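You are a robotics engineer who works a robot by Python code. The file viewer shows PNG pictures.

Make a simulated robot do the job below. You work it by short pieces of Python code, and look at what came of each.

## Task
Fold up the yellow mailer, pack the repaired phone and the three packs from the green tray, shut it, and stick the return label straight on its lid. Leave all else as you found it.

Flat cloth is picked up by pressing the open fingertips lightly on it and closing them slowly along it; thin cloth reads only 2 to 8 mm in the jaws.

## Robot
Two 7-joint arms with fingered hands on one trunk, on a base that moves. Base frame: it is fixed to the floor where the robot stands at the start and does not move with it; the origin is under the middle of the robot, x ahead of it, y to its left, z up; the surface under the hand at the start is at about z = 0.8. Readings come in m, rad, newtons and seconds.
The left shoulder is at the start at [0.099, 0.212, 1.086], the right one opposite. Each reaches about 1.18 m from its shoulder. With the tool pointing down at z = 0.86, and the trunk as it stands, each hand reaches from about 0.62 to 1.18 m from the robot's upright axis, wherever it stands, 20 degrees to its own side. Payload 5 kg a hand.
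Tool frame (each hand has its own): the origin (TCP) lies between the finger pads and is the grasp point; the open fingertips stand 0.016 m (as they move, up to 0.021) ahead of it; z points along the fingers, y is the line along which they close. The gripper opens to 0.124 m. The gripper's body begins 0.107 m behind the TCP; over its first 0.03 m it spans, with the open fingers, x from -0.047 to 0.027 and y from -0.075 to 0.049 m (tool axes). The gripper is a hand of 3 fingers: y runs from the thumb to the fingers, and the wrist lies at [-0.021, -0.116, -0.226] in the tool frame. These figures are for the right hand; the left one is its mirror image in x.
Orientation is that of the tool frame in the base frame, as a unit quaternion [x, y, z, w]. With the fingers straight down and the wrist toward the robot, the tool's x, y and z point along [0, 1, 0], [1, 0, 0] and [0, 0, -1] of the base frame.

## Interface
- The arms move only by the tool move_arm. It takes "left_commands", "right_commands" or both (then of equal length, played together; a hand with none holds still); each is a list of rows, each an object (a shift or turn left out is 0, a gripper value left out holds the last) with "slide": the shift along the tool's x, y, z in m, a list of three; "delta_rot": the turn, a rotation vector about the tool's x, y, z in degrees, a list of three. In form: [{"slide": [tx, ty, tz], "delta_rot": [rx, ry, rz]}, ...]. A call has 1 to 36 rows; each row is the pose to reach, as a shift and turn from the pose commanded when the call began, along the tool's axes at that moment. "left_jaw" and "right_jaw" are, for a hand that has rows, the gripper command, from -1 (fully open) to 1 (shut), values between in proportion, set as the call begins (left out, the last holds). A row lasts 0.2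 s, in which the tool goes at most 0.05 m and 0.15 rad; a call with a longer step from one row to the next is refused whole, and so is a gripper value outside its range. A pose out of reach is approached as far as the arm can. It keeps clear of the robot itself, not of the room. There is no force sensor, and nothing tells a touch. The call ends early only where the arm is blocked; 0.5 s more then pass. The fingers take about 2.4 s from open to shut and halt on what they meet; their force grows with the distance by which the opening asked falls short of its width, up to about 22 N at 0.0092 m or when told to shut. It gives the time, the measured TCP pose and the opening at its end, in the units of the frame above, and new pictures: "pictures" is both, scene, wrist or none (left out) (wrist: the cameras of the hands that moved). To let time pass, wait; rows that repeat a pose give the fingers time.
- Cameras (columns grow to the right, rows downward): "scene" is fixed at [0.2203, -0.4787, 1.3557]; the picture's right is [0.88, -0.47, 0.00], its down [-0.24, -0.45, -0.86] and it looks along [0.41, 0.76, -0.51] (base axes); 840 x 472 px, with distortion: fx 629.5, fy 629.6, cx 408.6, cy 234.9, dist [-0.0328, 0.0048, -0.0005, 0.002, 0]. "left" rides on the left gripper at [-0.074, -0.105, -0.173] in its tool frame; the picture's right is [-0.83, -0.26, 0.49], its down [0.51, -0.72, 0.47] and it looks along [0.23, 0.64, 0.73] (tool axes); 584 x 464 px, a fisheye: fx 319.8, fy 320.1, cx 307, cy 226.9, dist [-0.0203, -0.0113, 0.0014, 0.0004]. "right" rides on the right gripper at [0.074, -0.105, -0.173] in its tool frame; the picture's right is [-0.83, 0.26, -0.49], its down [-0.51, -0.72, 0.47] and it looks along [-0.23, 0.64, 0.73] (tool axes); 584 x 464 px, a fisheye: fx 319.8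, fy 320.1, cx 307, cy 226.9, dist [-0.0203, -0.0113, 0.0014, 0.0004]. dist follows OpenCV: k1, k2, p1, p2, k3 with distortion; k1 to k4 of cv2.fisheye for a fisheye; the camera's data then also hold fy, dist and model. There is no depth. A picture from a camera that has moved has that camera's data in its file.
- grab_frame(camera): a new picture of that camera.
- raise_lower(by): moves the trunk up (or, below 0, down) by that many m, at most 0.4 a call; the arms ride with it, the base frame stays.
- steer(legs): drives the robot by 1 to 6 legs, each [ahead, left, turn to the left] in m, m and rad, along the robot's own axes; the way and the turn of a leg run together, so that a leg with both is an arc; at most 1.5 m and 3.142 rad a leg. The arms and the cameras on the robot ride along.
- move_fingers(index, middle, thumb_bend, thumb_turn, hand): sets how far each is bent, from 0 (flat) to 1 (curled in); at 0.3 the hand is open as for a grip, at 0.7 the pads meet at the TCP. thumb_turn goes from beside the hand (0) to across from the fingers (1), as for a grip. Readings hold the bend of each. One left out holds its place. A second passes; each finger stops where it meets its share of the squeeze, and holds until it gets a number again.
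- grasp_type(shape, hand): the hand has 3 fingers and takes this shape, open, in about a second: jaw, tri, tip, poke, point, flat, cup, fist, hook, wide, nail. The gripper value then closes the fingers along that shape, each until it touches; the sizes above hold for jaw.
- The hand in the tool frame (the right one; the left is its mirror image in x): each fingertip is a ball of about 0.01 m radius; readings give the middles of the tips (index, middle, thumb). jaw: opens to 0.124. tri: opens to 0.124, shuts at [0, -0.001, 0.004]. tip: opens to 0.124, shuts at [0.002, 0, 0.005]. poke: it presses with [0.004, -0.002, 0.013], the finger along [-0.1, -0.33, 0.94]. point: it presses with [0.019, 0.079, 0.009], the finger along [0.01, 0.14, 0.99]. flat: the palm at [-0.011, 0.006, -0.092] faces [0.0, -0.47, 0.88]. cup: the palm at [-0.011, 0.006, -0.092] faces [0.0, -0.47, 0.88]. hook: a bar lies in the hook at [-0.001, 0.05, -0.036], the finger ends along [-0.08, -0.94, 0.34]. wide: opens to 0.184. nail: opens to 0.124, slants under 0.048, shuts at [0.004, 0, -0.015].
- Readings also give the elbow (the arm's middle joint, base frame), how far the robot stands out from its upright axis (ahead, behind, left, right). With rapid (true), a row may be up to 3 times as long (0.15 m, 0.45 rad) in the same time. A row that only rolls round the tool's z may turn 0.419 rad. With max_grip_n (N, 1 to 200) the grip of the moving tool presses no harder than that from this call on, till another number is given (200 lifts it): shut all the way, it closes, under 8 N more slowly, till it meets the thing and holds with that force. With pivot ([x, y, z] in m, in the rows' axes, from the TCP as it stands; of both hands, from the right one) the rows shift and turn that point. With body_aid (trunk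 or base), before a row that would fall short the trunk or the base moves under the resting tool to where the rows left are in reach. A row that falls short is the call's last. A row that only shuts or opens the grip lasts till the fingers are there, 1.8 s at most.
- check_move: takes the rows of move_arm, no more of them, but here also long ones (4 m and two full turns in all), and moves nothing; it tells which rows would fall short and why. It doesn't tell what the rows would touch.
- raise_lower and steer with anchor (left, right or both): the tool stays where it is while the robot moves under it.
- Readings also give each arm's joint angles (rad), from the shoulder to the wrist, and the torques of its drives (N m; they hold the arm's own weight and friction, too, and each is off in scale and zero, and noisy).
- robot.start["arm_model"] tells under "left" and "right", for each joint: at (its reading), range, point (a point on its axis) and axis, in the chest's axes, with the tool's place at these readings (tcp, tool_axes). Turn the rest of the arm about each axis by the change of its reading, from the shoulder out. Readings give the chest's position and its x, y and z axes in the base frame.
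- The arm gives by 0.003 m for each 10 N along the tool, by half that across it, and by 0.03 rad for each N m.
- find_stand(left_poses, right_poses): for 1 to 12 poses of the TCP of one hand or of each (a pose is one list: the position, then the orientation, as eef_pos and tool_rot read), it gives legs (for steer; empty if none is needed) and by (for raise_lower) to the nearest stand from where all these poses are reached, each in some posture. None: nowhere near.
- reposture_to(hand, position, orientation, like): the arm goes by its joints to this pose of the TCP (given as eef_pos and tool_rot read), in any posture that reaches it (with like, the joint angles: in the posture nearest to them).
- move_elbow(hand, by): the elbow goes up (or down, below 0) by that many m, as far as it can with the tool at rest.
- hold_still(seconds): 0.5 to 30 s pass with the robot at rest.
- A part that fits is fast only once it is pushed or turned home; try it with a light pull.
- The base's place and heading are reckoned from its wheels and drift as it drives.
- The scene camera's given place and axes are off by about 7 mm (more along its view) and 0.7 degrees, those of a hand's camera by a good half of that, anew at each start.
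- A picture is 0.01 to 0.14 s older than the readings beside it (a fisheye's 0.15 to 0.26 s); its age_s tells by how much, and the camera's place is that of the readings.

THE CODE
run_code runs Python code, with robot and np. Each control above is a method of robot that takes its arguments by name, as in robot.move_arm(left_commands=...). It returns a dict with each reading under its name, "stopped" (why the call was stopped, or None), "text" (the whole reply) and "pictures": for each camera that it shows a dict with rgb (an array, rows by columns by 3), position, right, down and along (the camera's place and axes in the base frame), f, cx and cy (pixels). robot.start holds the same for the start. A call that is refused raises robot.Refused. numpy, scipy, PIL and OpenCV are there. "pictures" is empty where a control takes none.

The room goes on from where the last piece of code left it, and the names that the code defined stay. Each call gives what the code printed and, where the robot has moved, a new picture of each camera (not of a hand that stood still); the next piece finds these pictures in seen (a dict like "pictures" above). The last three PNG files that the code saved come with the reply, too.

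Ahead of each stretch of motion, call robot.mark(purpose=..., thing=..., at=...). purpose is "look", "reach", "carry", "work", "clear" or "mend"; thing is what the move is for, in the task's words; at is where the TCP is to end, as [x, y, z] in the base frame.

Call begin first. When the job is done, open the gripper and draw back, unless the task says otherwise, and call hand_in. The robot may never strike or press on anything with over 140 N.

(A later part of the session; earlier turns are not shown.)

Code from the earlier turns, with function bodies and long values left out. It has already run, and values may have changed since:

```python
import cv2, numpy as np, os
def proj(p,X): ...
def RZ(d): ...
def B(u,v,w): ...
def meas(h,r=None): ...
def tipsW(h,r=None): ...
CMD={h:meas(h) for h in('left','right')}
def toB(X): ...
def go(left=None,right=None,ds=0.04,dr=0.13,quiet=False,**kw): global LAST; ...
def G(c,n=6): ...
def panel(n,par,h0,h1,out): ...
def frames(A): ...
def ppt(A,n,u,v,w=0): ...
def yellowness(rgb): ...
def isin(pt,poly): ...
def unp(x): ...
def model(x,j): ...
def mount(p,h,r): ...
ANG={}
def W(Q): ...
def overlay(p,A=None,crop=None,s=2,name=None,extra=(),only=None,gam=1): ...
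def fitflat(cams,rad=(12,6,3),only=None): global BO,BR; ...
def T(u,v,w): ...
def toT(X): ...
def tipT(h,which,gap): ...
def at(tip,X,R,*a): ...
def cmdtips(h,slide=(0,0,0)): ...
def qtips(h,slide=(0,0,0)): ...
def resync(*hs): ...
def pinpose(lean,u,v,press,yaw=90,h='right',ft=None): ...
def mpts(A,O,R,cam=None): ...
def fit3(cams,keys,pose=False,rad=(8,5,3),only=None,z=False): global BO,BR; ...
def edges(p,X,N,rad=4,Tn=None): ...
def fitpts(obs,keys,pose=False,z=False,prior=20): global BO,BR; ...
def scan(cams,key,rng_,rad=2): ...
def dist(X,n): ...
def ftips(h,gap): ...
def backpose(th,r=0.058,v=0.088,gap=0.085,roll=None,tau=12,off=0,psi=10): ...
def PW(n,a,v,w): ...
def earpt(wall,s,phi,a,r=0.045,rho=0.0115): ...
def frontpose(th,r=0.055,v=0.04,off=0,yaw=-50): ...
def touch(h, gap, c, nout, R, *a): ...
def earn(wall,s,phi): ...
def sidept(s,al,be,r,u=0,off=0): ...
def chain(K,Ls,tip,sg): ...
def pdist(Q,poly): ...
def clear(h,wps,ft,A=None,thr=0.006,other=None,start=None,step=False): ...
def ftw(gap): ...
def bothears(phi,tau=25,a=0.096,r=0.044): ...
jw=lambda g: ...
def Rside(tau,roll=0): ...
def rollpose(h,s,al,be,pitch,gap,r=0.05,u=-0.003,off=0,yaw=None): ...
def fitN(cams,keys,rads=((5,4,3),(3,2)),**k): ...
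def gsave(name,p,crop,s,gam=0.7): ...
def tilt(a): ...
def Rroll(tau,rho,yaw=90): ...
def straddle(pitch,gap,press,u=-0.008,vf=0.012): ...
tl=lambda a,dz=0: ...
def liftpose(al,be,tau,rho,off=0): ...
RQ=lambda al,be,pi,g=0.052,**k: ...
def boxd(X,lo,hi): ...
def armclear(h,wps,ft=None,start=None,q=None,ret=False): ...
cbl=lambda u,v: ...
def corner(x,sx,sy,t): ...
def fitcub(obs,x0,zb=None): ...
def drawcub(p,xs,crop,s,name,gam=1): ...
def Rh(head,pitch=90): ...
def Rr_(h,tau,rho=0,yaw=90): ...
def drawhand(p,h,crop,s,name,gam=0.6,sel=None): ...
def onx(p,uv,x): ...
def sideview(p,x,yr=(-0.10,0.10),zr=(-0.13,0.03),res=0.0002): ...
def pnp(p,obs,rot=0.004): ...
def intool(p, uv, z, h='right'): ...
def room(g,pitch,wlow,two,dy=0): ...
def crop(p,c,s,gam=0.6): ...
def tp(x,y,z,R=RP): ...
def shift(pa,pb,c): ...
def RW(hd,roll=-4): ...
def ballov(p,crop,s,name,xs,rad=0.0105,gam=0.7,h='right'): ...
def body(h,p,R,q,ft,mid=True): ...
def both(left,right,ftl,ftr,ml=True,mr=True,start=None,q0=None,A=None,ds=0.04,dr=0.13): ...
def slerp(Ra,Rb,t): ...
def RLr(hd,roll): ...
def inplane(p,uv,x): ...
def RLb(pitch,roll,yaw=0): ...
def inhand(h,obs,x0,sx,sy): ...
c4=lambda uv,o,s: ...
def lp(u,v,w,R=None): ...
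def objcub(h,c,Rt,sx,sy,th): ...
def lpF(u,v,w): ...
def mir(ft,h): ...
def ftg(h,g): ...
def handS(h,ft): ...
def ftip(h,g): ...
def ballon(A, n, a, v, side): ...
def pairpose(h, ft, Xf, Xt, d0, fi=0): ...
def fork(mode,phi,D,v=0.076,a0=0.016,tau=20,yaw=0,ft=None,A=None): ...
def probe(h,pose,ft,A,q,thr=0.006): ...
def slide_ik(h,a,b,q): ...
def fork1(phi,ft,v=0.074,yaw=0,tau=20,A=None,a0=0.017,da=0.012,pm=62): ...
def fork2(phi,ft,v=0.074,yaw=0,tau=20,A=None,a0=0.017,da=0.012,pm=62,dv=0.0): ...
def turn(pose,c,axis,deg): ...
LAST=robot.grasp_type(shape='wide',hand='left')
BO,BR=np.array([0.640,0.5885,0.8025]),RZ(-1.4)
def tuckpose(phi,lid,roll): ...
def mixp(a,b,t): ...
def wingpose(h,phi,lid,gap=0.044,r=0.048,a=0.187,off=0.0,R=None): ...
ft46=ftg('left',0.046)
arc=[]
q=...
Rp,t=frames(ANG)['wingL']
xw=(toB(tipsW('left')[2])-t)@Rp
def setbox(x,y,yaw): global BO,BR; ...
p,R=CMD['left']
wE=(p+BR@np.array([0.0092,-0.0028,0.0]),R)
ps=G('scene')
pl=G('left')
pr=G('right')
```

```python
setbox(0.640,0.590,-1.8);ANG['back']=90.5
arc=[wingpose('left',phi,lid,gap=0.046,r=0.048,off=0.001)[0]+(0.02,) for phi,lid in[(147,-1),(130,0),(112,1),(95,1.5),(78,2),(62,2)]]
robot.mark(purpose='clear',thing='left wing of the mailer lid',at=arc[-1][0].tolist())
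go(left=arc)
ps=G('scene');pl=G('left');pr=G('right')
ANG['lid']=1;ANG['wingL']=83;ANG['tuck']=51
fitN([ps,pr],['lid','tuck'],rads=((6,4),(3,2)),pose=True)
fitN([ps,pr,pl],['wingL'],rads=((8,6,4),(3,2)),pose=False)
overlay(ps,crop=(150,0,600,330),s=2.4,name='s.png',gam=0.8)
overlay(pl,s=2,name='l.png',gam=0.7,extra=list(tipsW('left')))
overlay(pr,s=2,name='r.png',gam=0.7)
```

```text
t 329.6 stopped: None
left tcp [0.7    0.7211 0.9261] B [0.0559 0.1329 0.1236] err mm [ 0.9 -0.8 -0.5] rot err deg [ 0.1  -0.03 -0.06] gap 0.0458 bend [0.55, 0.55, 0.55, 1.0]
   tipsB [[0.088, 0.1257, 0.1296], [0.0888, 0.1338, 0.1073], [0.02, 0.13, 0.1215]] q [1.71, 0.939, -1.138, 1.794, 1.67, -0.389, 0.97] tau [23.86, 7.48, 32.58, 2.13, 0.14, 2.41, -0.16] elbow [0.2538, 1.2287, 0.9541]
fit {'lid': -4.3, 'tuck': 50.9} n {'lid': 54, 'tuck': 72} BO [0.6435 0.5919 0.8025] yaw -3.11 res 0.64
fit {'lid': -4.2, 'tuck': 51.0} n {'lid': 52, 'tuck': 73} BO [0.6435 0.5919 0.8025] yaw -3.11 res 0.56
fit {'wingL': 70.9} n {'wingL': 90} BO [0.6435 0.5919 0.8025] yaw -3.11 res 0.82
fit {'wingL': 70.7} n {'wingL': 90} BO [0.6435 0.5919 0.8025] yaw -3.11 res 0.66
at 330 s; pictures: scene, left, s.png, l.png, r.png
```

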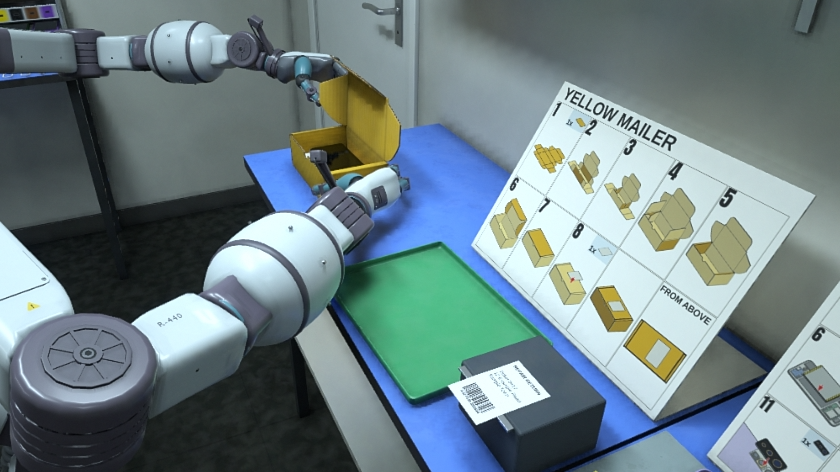

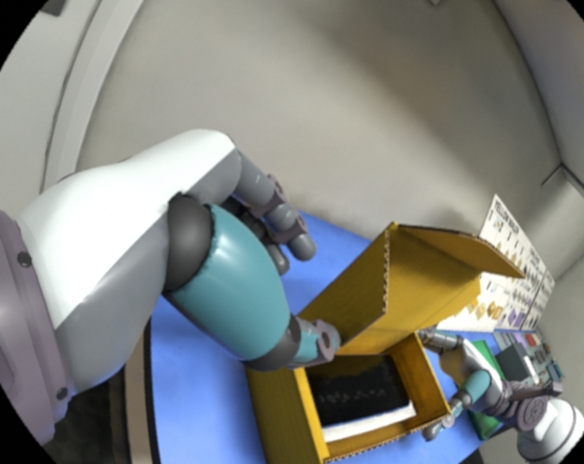

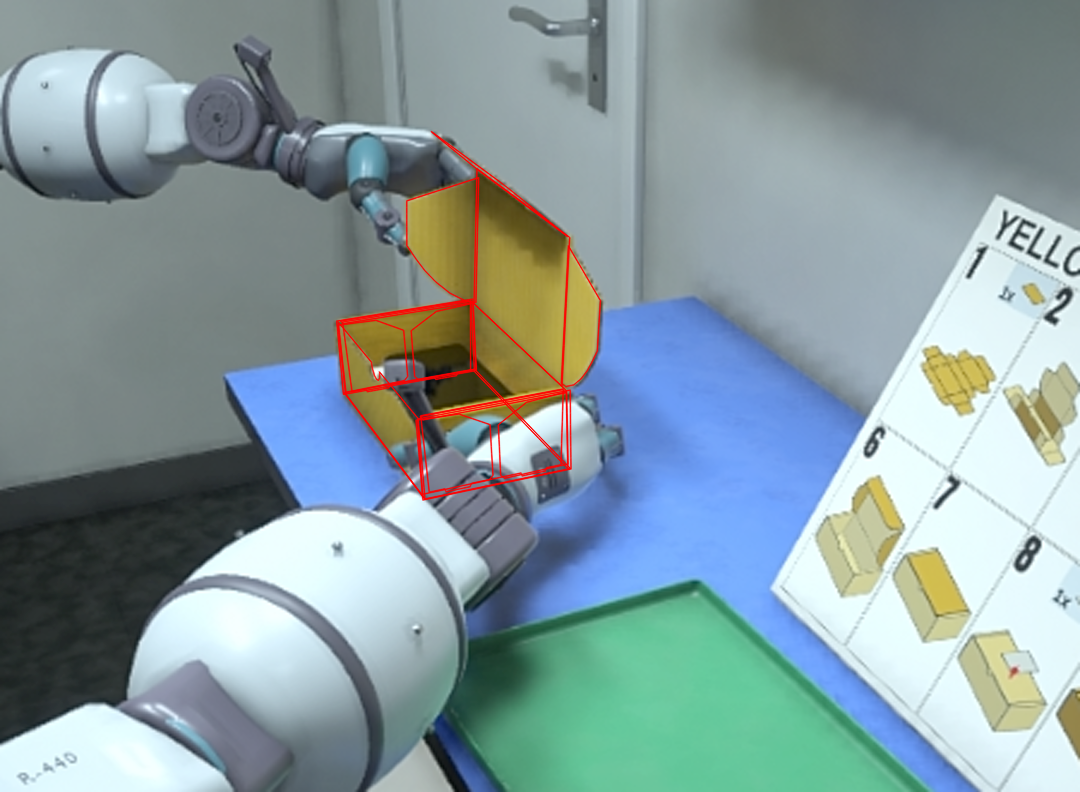

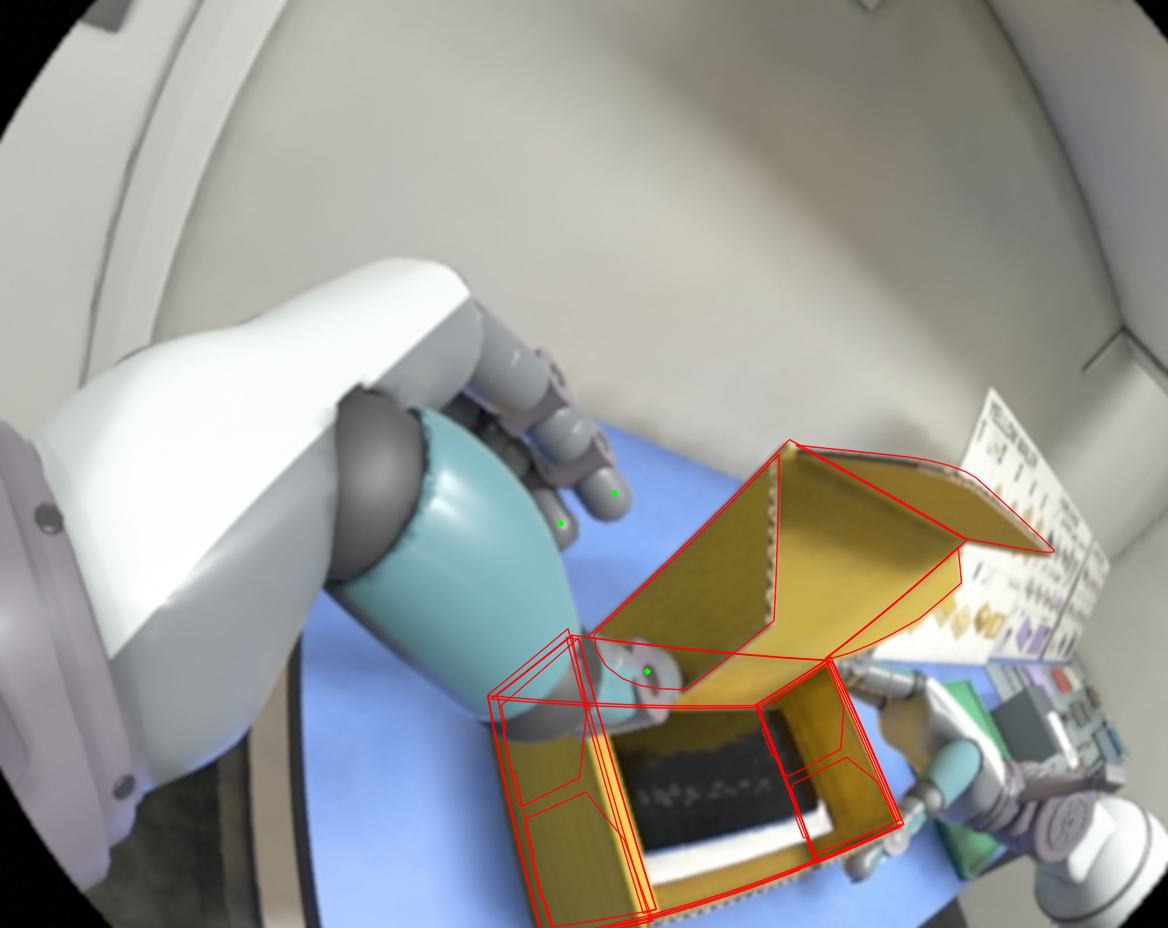

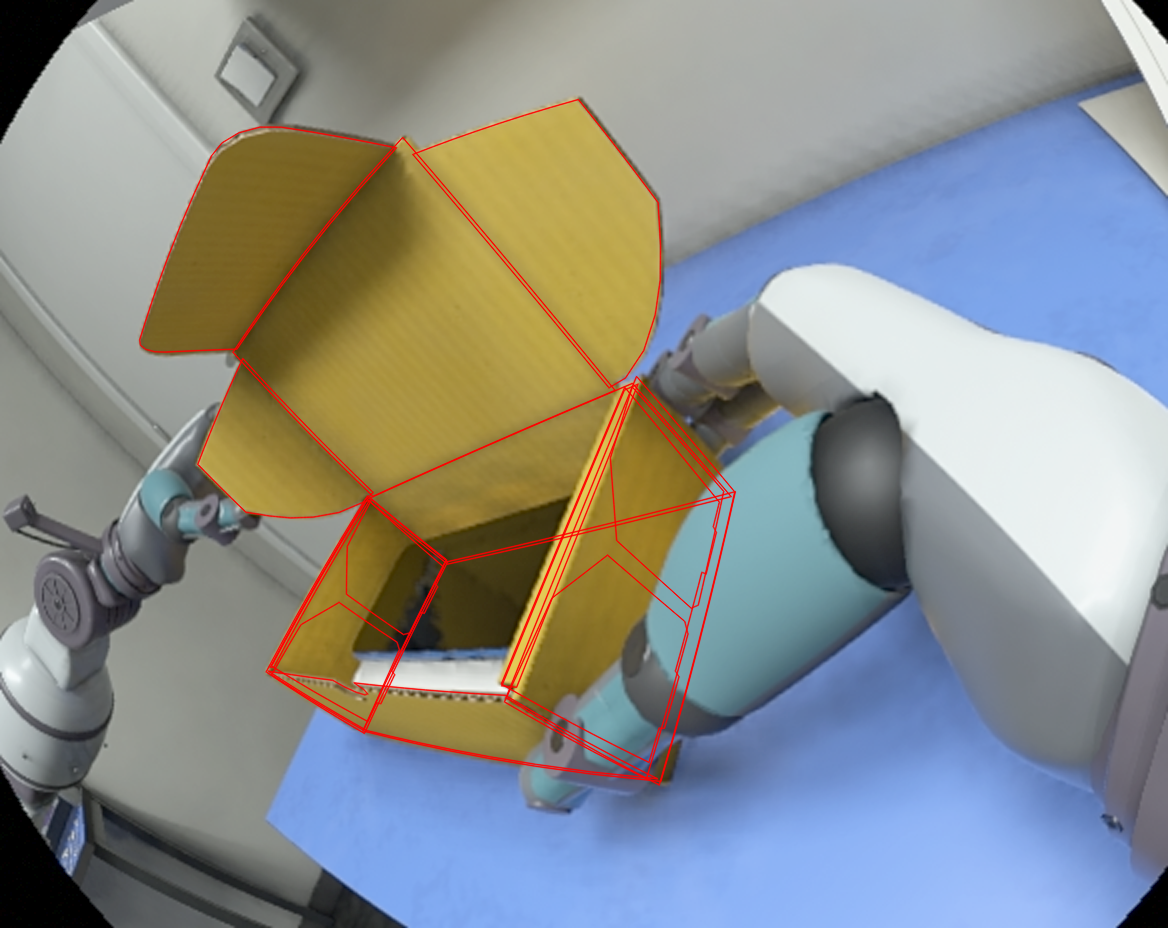

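```python
Rp,t=frames(ANG)['wingL'];xw=(toB(tipsW('left')[2])-t)@Rp;print(xw)
p,R=CMD['left'];w=(p+BR@np.array([0.006,0.022,0]),R)
robot.mark(purpose='clear',thing='left wing of the mailer lid',at=w[0].tolist())
go(left=[w+(0.02,)])
ps=G('scene');pl=G('left');pr=G('right')
fitN([ps,pr],['lid','tuck'],rads=((6,4),(3,2)),pose=True)
fitN([ps,pr,pl],['wingL'],rads=((8,6,4),(3,2)),pose=False)
Rp,t=frames(ANG)['wingL'];xw=(toB(tipsW('left')[2])-t)@Rp;print(xw)
overlay(ps,crop=(150,0,600,330),s=2.4,name='s.png',gam=0.8)
overlay(pl,s=2,name='l.png',gam=0.7,extra=list(tipsW('left')))
overlay(pr,s=2,name='r.png',gam=0.7)
```

```text
[ 0.1809  0.1545 -0.0148]
t 330.6 stopped: None
left tcp [0.7067 0.7422 0.9259] B [0.0549 0.1535 0.1234] err mm [ 0.4 -1.3 -0.7] rot err deg [0.1  0.06 0.07] gap 0.044 bend [0.55, 0.55, 0.56, 1.0]
   tipsB [[0.0872, 0.1471, 0.1294], [0.0878, 0.1552, 0.107], [0.0224, 0.1487, 0.1221]] q [1.691, 0.956, -1.107, 1.768, 1.766, -0.412, 0.867] tau [23.59, 8.05, 33.42, 1.65, 0.34, 1.68, -0.16] elbow [0.2421, 1.235, 0.9534]
fit {'lid': 0.0, 'tuck': 51.1} n {'lid': 55, 'tuck': 101} BO [0.6439 0.5919 0.8025] yaw -3.46 res 0.57
fit {'lid': -0.0, 'tuck': 51.0} n {'lid': 52, 'tuck': 82} BO [0.6439 0.5919 0.8025] yaw -3.49 res 0.54
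fit {'wingL': 66.3} n {'wingL': 84} BO [0.6439 0.5919 0.8025] yaw -3.49 res 0.76
fit {'wingL': 66.0} n {'wingL': 64} BO [0.6439 0.5919 0.8025] yaw -3.49 res 0.61
[ 0.185   0.1534 -0.0334]
at 331 s; pictures: scene, left, s.png, l.png, r.png
```

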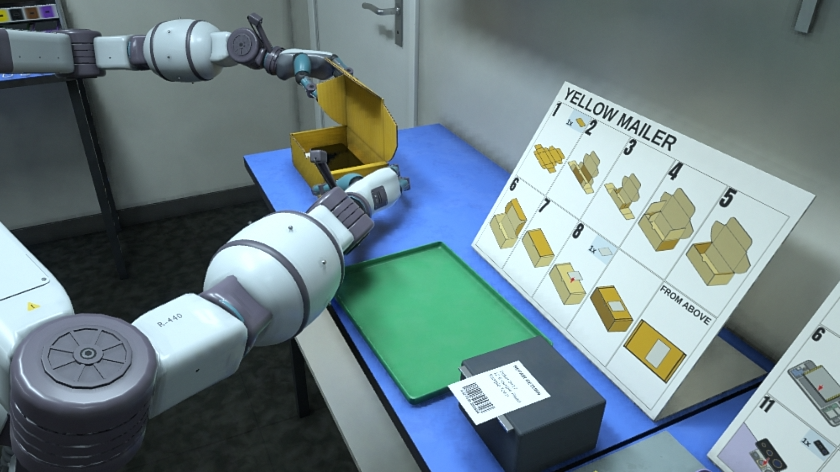

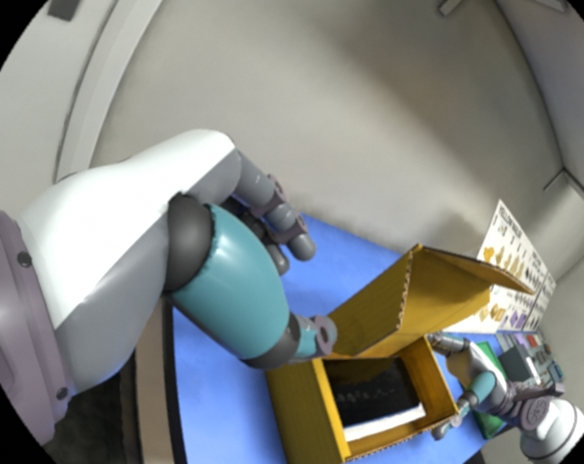

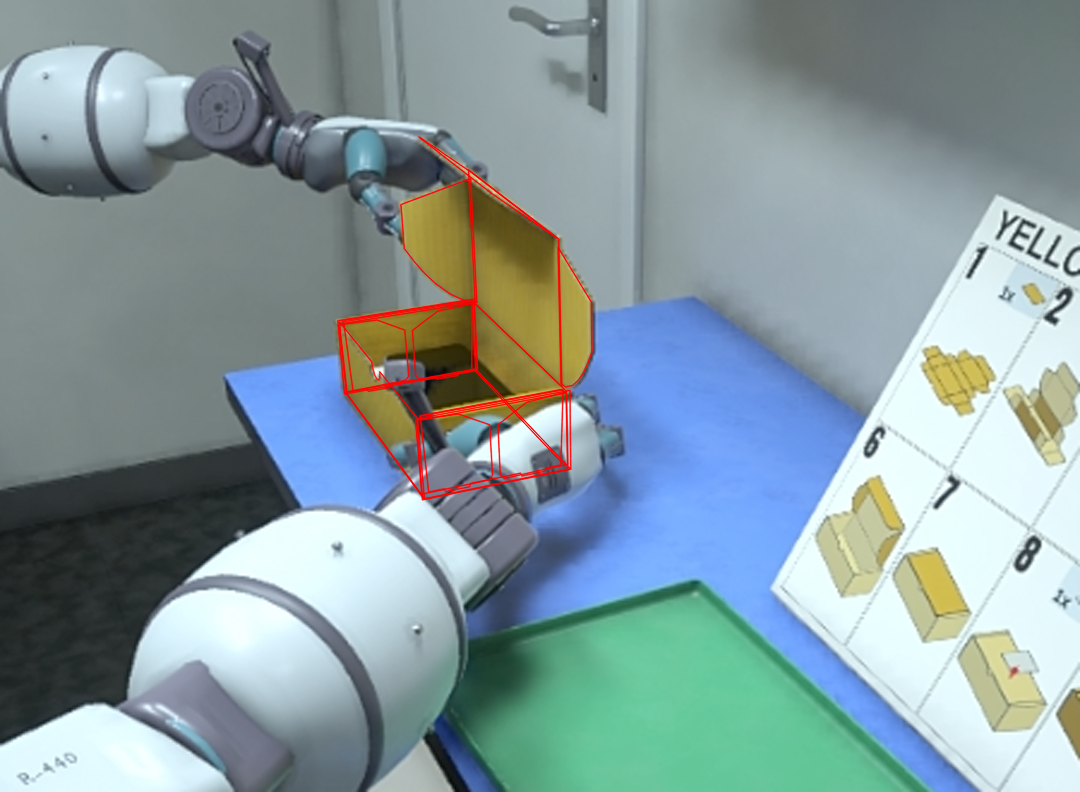

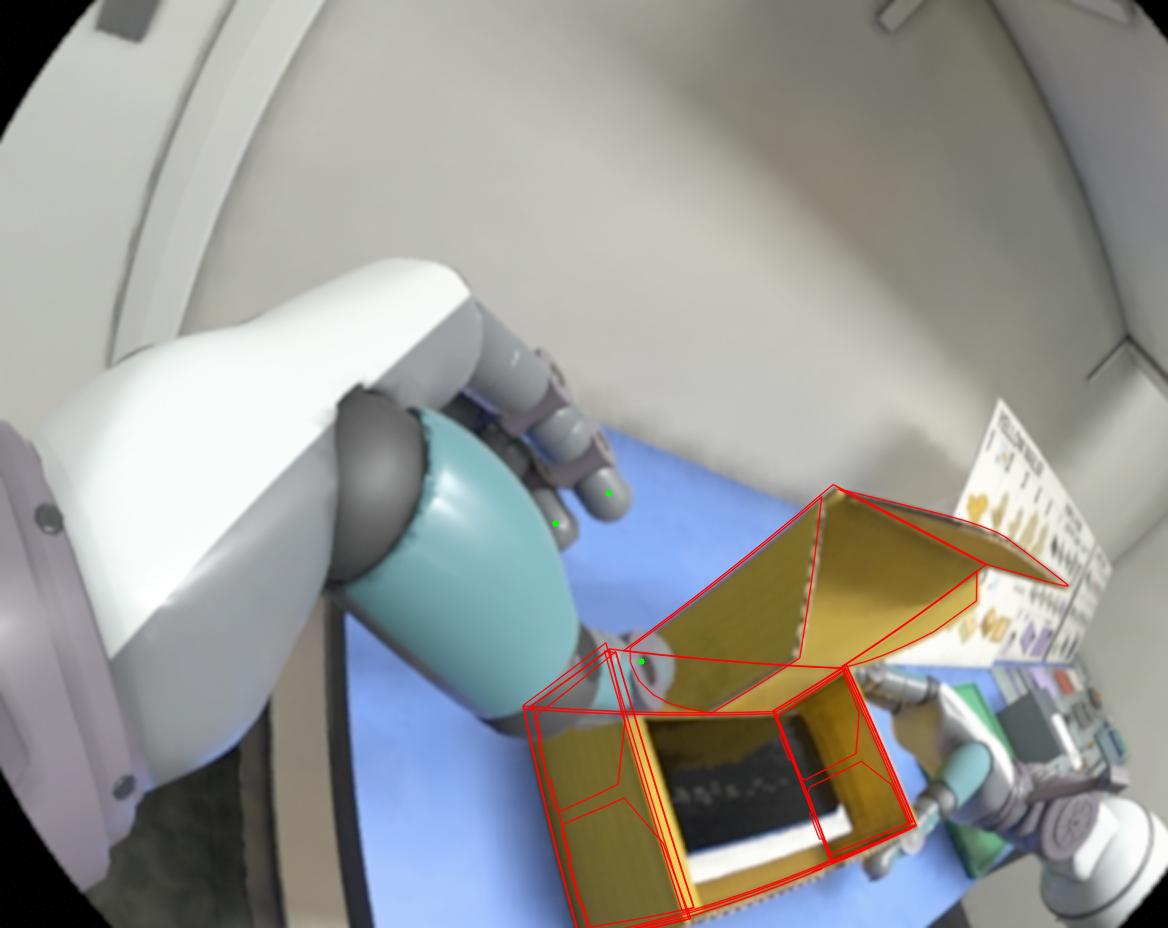

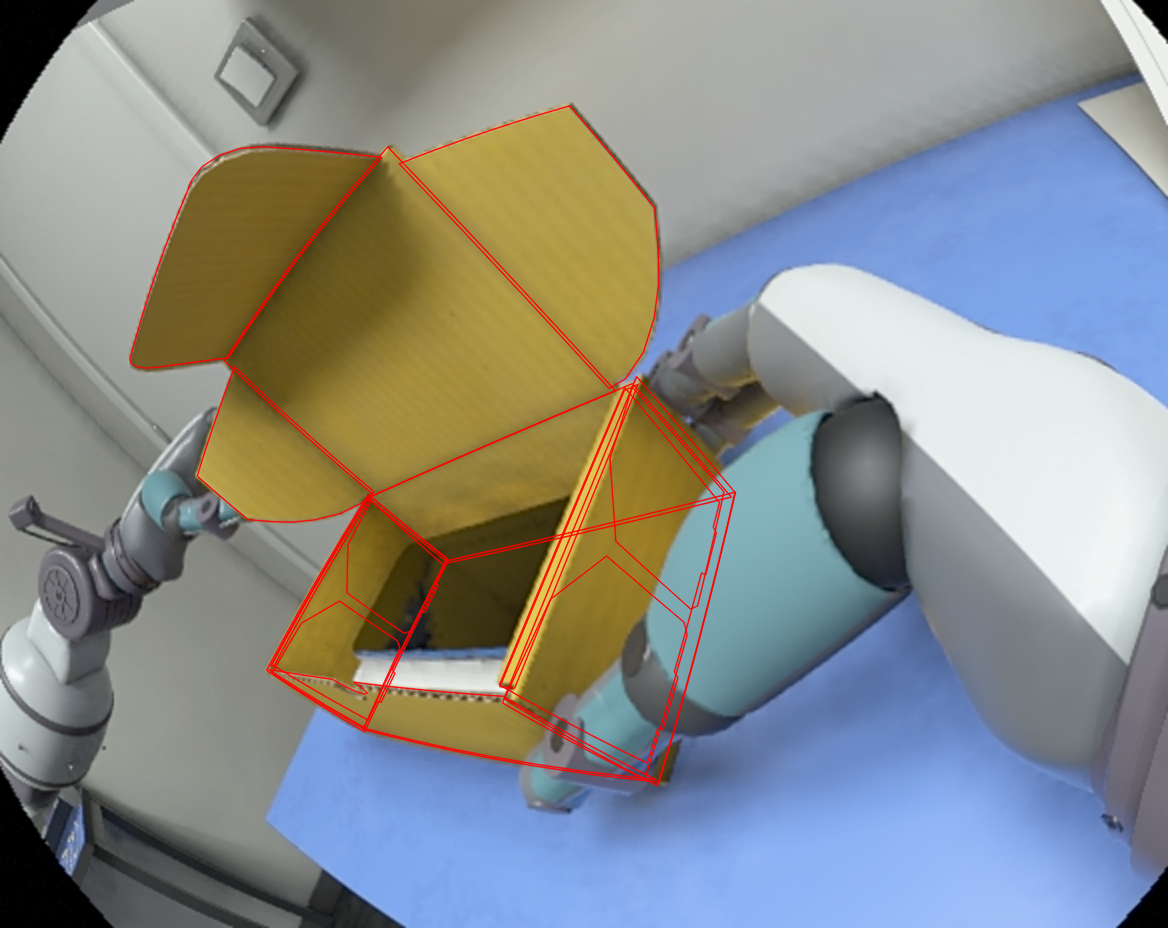

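```python
arc=[wingpose('left',phi,0.5,gap=0.046,r=0.043,a=0.189,off=o)[0]+(0.02,) for phi,o in[(66,0.003),(85,0),(100,0),(112,0),(100,0.001),(90,0.002),(90,0.022)]]
q=np.array(LAST['left_joint angles'])
for (phi,w) in zip((66,85,100,112,100,90,80),arc):
    A=dict(ANG);A.update(wingL=phi,lid=0.5);q,m,o=probe('left',w,ft46,A,q,0.006);print(toB(w[0]).round(4),m,o)
robot.mark(purpose='mend',thing='left wing of the mailer lid',at=arc[-1][0].tolist())
go(left=arc)
ps=G('scene');pl=G('left');pr=G('right')
ANG['wingL']=76
fitN([ps,pr],['lid','tuck'],rads=((6,4),(3,2)),pose=True)
fitN([ps,pr,pl],['wingL'],rads=((10,8,6,4),(3,2)),pose=False)
Rp,t=frames(ANG)['wingL'];xw=(toB(tipsW('left')[2])-t)@Rp;print(xw)
overlay(ps,crop=(150,0,600,330),s=2.4,name='s.png',gam=0.8)
overlay(pl,s=2,name='l.png',gam=0.7,extra=list(tipsW('left')))
overlay(pr,s=2,name='r.png',gam=0.7)
```

```text
[0.0594 0.1318 0.1272] m 0.75 e 0.000 [(3, 'thumbtip', 'wingL')]
[0.0509 0.1163 0.127 ] m 0.71 e 0.000 [(0, 'thumbtip', 'wingL')]
[0.0484 0.1049 0.127 ] m 0.70 e 0.000 [(0, 'thumbtip', 'wingL')]
[0.0485 0.0956 0.127 ] m 0.70 e 0.000 [(0, 'thumbtip', 'wingL')]
[0.0482 0.1059 0.127 ] m 0.70 e 0.000 [(1, 'thumbtip', 'wingL')]
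[0.0497 0.1146 0.127 ] m 0.71 e 0.000 [(2, 'thumbtip', 'wingL')]
[0.0497 0.1346 0.127 ] m 0.72 e 0.000 []
t 333.2 stopped: None
left tcp [0.7017 0.7202 0.9289] B [0.0499 0.1315 0.1264] err mm [-0.  -3.  -0.6] rot err deg [0.1  0.06 0.07] gap 0.0449 bend [0.55, 0.55, 0.56, 1.0]
   tipsB [[0.0822, 0.1253, 0.1324], [0.0827, 0.1335, 0.11], [0.0165, 0.1263, 0.1249]] q [1.738, 0.946, -1.164, 1.798, 1.669, -0.379, 0.988] tau [23.58, 7.52, 32.78, 3.0, 0.02, 1.89, -0.14] elbow [0.2513, 1.2272, 0.9593]
fit {'lid': 0.1, 'tuck': 51.0} n {'lid': 53, 'tuck': 101} BO [0.644  0.5918 0.8025] yaw -3.41 res 0.53
fit {'lid': 0.1, 'tuck': 51.0} n {'lid': 51, 'tuck': 81} BO [0.6439 0.5919 0.8025] yaw -3.43 res 0.50
fit {'wingL': 78.6} n {'wingL': 71} BO [0.6439 0.5919 0.8025] yaw -3.43 res 0.73
fit {'wingL': 78.7} n {'wingL': 63} BO [0.6439 0.5919 0.8025] yaw -3.43 res 0.58
[ 0.1879  0.1449 -0.0223]
at 333 s; pictures: scene, left, s.png, l.png, r.png
```

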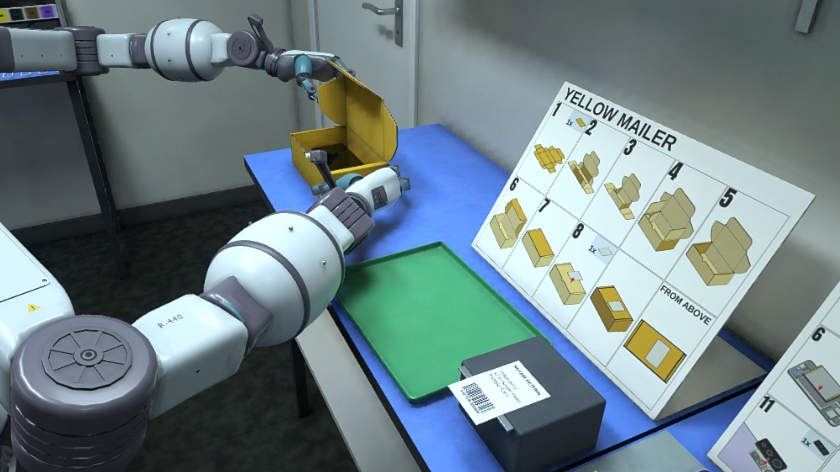

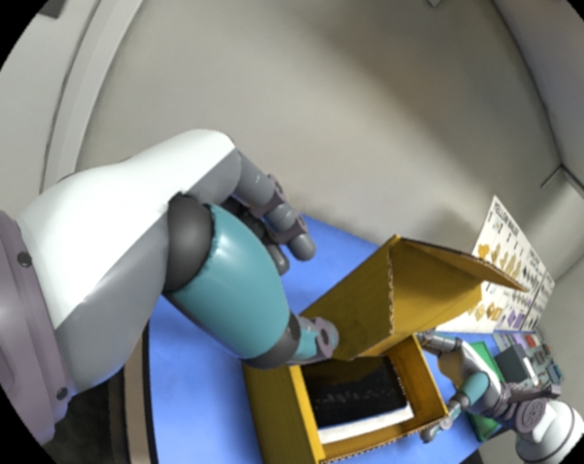

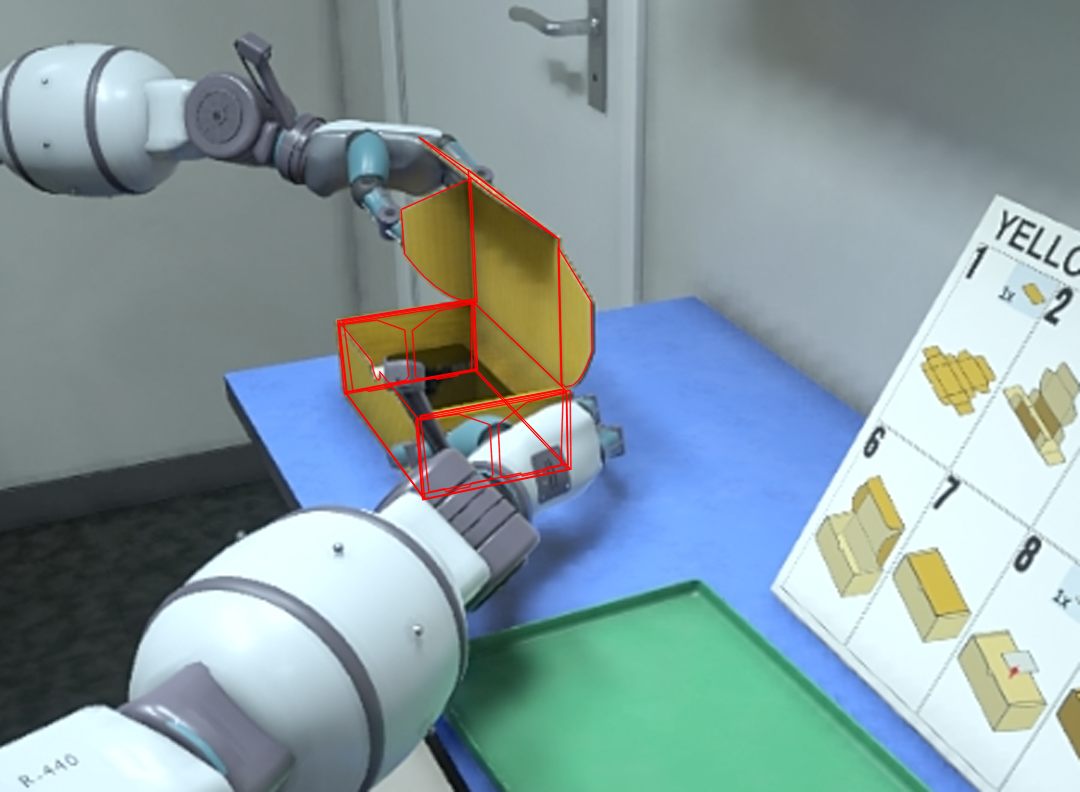

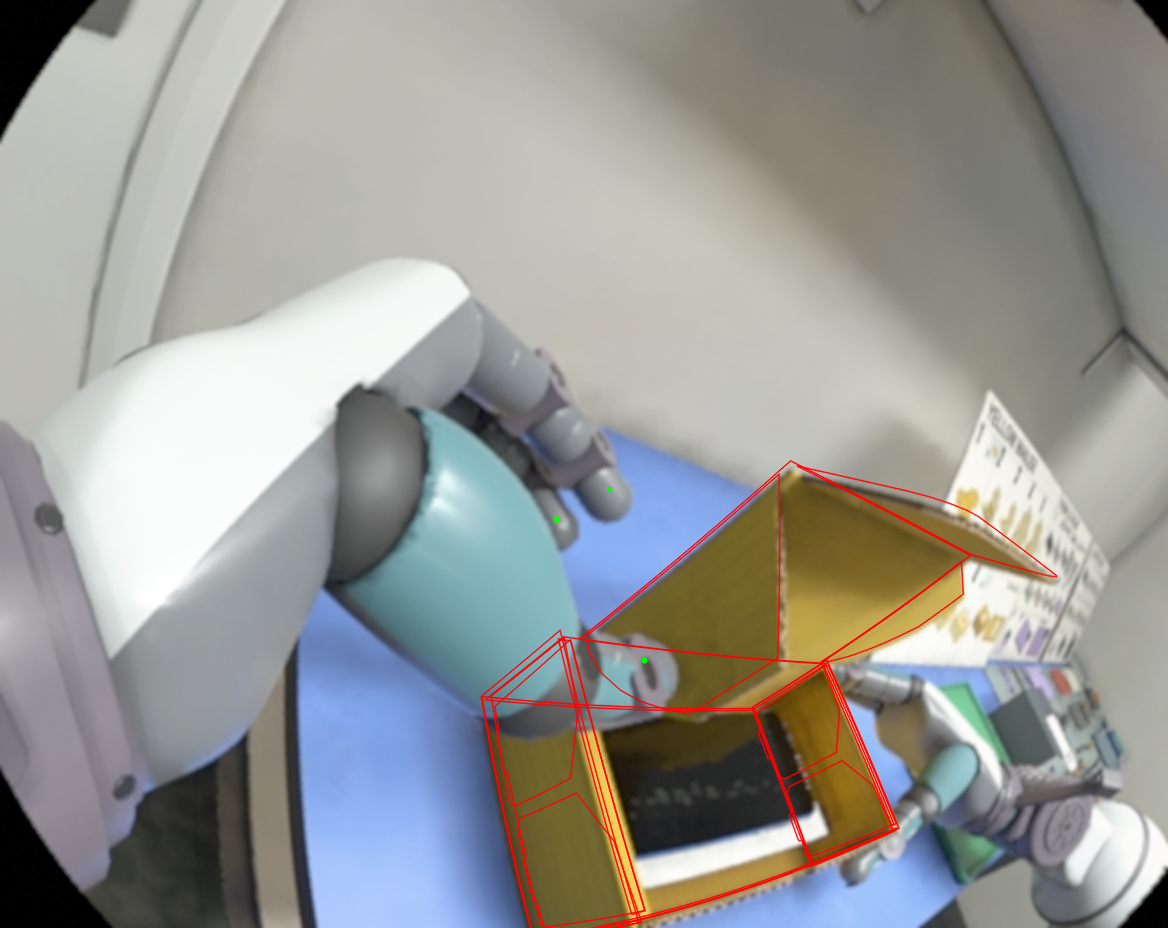

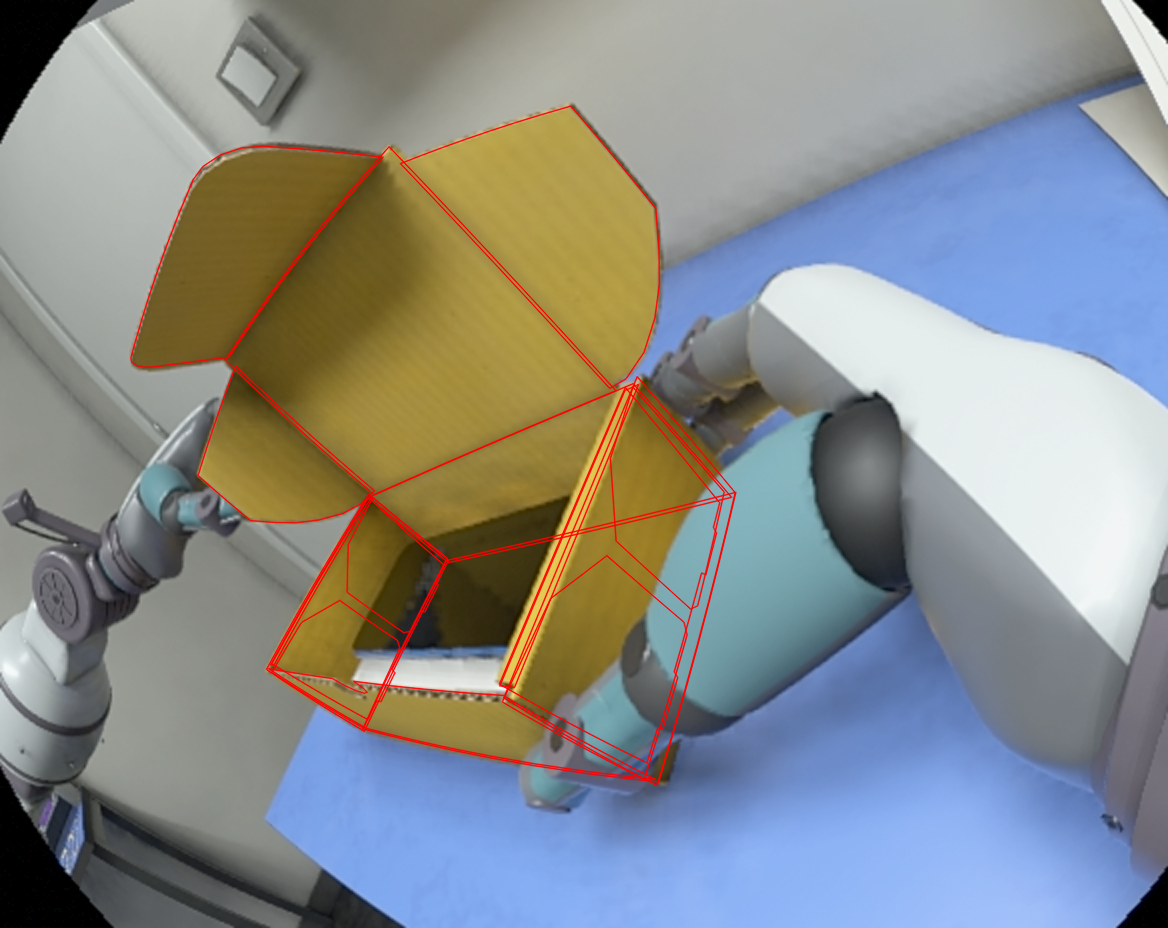

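```python
print(toB(CMD['right'][0]),toB(meas('right')[0]),toB(tipsW('right')).round(4),LAST['right_fingertips'])
ftr=np.array(LAST['right_fingertips'])
RL=Rr_('left',20)
a1=(B(0.035,0.165,0.10),RL);a2=(B(-0.003,0.16,0.055),RL);a3=(B(-0.004,0.125,0.043),RL);a4=(B(-0.004,0.094,0.036),RL)
e,qq=both([a1],None,ftg('left',0.08),ftr)
e,qq=both([a2,a3,a4],None,ftg('left',0.165),ftr,start=e,q0=qq)
print(probe('left',a4,ftg('left',0.128),ANG,qq['left'],0.012)[1:])
print(probe('left',a4,ftg('left',0.165),ANG,qq['left'],0.012)[1:])
print(probe('right',CMD['right'],ftr,ANG,qq['right'],0.012)[1:])
```

```text
[-0.0053 -0.1008  0.035 ] [-0.0037 -0.1018  0.0374] [[ 0.0757 -0.0963  0.0467]
 [ 0.0734 -0.0999  0.0222]
 [-0.071  -0.1004  0.036 ]] [[0.0091, 0.0796, -0.0007], [-0.0151, 0.077, 0.0043], [0.0004, -0.0673, 0.0041]]
{'left': 2, 'right': 1} {'l-wingL': (27, 'thumbtip', 0), 'r-tray': (28, 'arm', 0), 'r-table': (11, 'middletip', 0), 'r-base': (11, 'middletip', 0), 'r-front': (-3, 'thumbtip', 0), 'r-back': (-1, 'middletip', 0), 'r-lid': (14, 'indextip', 0), 'r-earFR': (-3, 'thumbtip', 0), 'r-earBR': (0, 'middletip', 0), 'r-wingR': (14, 'index2', 0), 'r-outR': (-3, 'thumbtip', 0), 'r-stripR': (12, 'index2', 0), 'r-inR': (3, 'thumbtip', 0)} margins {'left': np.float64(0.73), 'right': np.float64(0.61)} {'left': [1.63, 0.98, -1.08, 1.77, 1.89, -0.42, 0.71], 'right': [1.45, 1.13, -1.06, 1.9, 1.94, -0.26, 0.62]}
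{'left': 4, 'right': 1} {'l-table': (16, 'middletip', 3), 'l-front': (22, 'thumbtip', 3), 'l-back': (15, 'indextip', 3), 'l-lid': (22, 'indextip', 3), 'l-stripL': (20, 'index2', 3), 'r-tray': (28, 'arm', 0), 'r-table': (11, 'middletip', 0), 'r-base': (11, 'middletip', 0), 'r-front': (-3, 'thumbtip', 0), 'r-back': (-1, 'middletip', 0), 'r-lid': (14, 'indextip', 0), 'r-earFR': (-3, 'thumbtip', 0), 'r-earBR': (0, 'middletip', 0), 'r-wingR': (14, 'index2', 0), 'r-outR': (-3, 'thumbtip', 0), 'r-stripR': (12, 'index2', 0), 'r-inR': (3, 'thumbtip', 0), 'l-base': (25, 'middletip', 3), 'l-earFL': (22, 'thumbtip', 3), 'l-earBL': (15, 'indextip', 3), 'l-wingL': (23, 'indextip', 3), 'l-outL': (14, 'indextip', 3), 'l-inL': (19, 'indextip', 3)} margins {'left': np.float64(0.64), 'right': np.float64(0.61)} {'left': [1.66, 0.95, -1.28, 1.87, 1.54, -0.22, 1.03], 'right': [1.45, 1.13, -1.06, 1.9, 1.94, -0.26, 0.62]}
('m 0.64 e 0.000', [(-7, 'index2', 'outL'), (-5, 'index2', 'back'), (-5, 'indextip', 'outL'), (-4, 'index2', 'earBL'), (-4, 'indextip', 'back'), (-4, 'indextip', 'earBL'), (-4, 'thumb2', 'outL'), (-4, 'thumbtip', 'outL'), (-3, 'middletip', 'back'), (-2, 'thumb2', 'front'), (-2, 'thumbtip', 'earFL'), (-2, 'thumbtip', 'front'), (-1, 'index2', 'inL'), (-1, 'indextip', 'inL'), (-1, 'middletip', 'earBL'), (-1, 'middletip', 'outL'), (-1, 'thumb2', 'earFL'), (2, 'middle2', 'outL'), (3, 'middletip', 'inL'), (4, 'thumb2', 'inL'), (4, 'thumbtip', 'inL'), (5, 'middle2', 'back'), (5, 'middle2', 'earBL'), (6, 'index2', 'stripL'), (9, 'index2', 'lid'), (9, 'indextip', 'lid'), (10, 'indextip', 'stripL'), (11, 'middle2', 'inL'), (11, 'middletip', 'base'), (11, 'thumb2', 'stripL'), (12, 'index2', 'wingL'), (12, 'indextip', 'wingL'), (12, 'middletip', 'table')])
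('m 0.64 e 0.000', [(16, 'middletip', 'table')])
('m 0.61 e 0.000', [(-3, 'thumbtip', 'earFR'), (-3, 'thumbtip', 'front'), (-3, 'thumbtip', 'outR'), (-1, 'middletip', 'back'), (-1, 'middletip', 'outR'), (0, 'middletip', 'earBR'), (1, 'index2', 'outR'), (1, 'indextip', 'back'), (1, 'indextip', 'outR'), (2, 'indextip', 'earBR'), (2, 'thumb2', 'outR'), (3, 'index2', 'back'), (3, 'thumbtip', 'inR'), (4, 'index2', 'earBR'), (4, 'middletip', 'inR'), (4, 'thumb2', 'front'), (5, 'indextip', 'inR'), (5, 'middle2', 'outR'), (5, 'thumb2', 'earFR'), (7, 'middle2', 'back'), (8, 'index2', 'inR'), (8, 'middle2', 'earBR'), (10, 'thumb2', 'inR'), (11, 'middletip', 'base'), (11, 'middletip', 'table'), (12, 'index2', 'stripR')])
at 333 s; pictures: none, as the robot has not moved
```

```python
a4=(B(-0.003,0.091,0.036),RL)
robot.mark(purpose='reach',thing='yellow mailer, left end',at=a4[0].tolist())
go(left=[a1+(0.03,),a2+(0.03,),a3+(0.012,),a4+(0.012,)],left_jaw=jw(0.165))
pl=G('left');overlay(pl,s=2,name='l.png',gam=0.7,extra=list(tipsW('left')))
```

```text
t 335.8 stopped: None
left tcp [0.6465 0.6823 0.8381] B [-0.0029  0.0904  0.0356] err mm [ 0.1 -0.6 -0.4] rot err deg [ 0.05 -0.31 -0.11] gap 0.1658 bend [0.21, 0.21, 0.0, 1.0]
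   tipsB [[0.0896, 0.0962, 0.0473], [0.0891, 0.1035, 0.0244], [-0.097, 0.1018, 0.0395]] q [1.639, 0.942, -1.262, 1.871, 1.515, -0.23, 1.044] tau [21.57, 8.82, 30.81, 3.31, 0.14, 1.97, -0.15] elbow [0.2382, 1.2297, 0.9318]
at 336 s; pictures: scene, left, l.png
```

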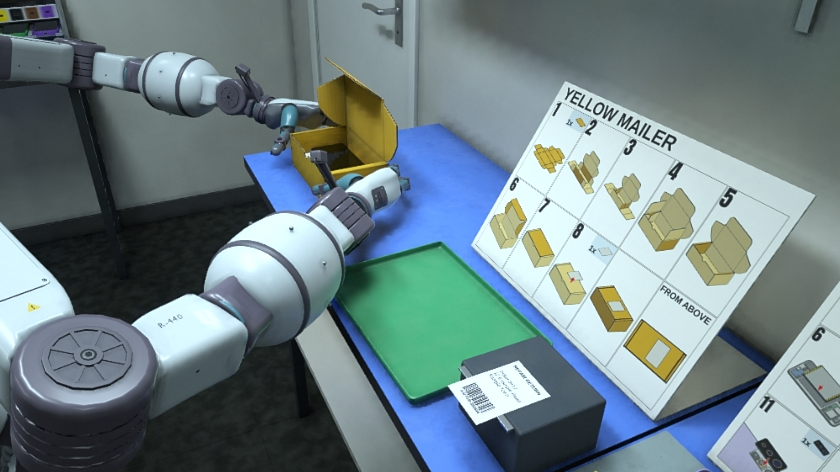

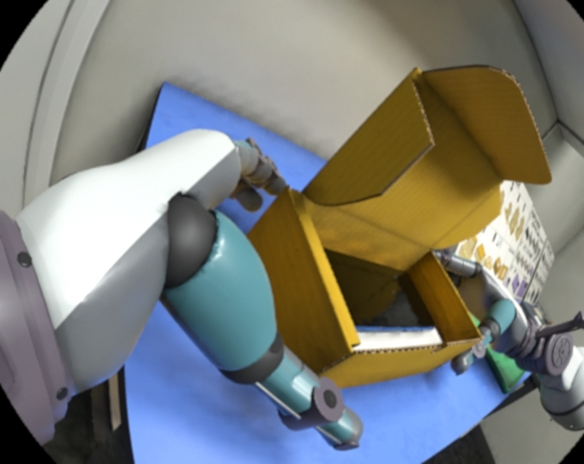

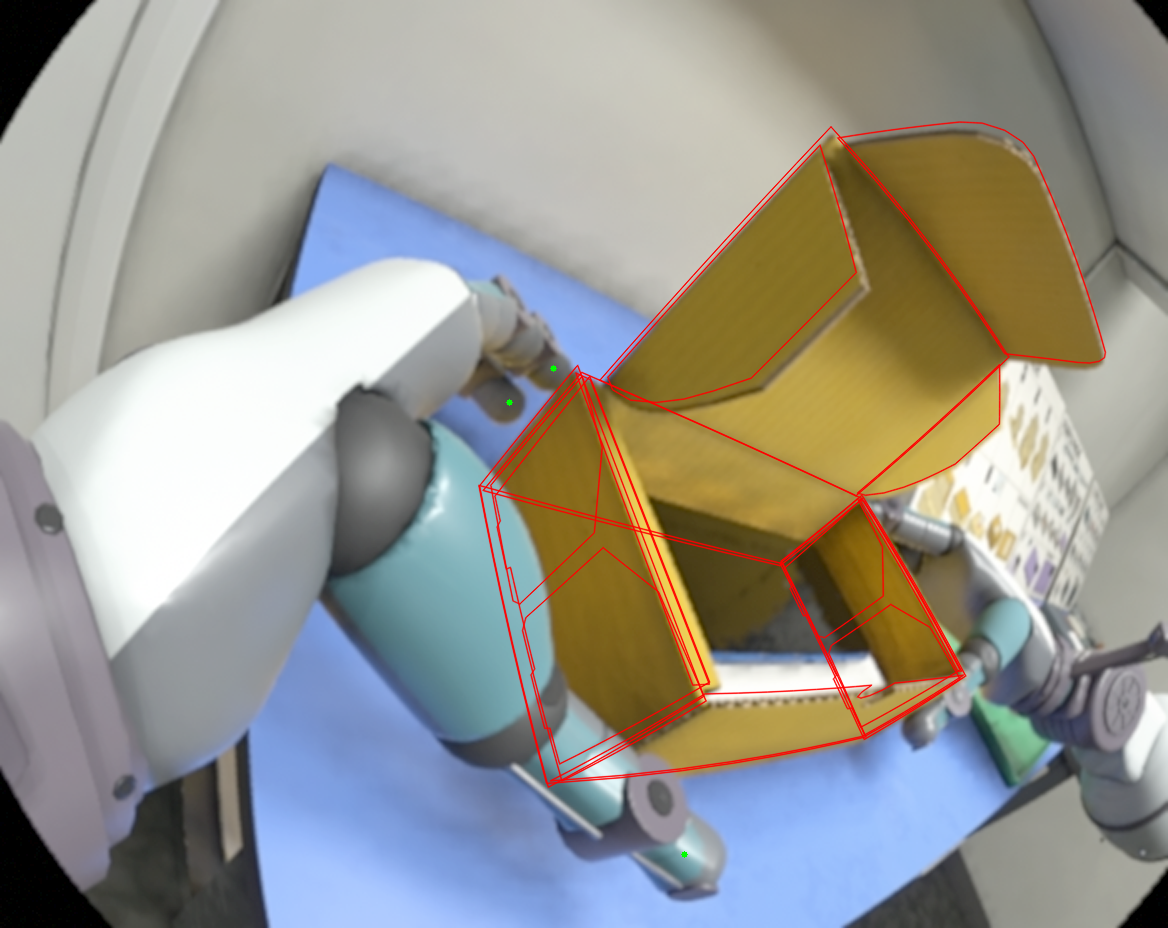

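```python
sv=(BO.copy(),BR.copy(),dict(ANG))
fitN([pl],['wingL','front'],rads=((6,5,4),(3,2)),pose=True)
print(toB(meas('left')[0]),toB(CMD['left'][0]),toB(CMD['right'][0]))
overlay(pl,s=2,name='l.png',gam=0.7,extra=list(tipsW('left')))
```

```text
fit {'wingL': 99.1, 'front': 87.8} n {'wingL': 26, 'front': 73} BO [0.6434 0.5889 0.8025] yaw -3.48 res 0.66
fit {'wingL': 100.9, 'front': 87.8} n {'wingL': 26, 'front': 72} BO [0.6434 0.5889 0.8025] yaw -3.47 res 0.65
[-0.0025  0.0934  0.0356] [-0.0027  0.094   0.036 ] [-0.0049 -0.0978  0.035 ]
at 336 s; pictures: l.png
```

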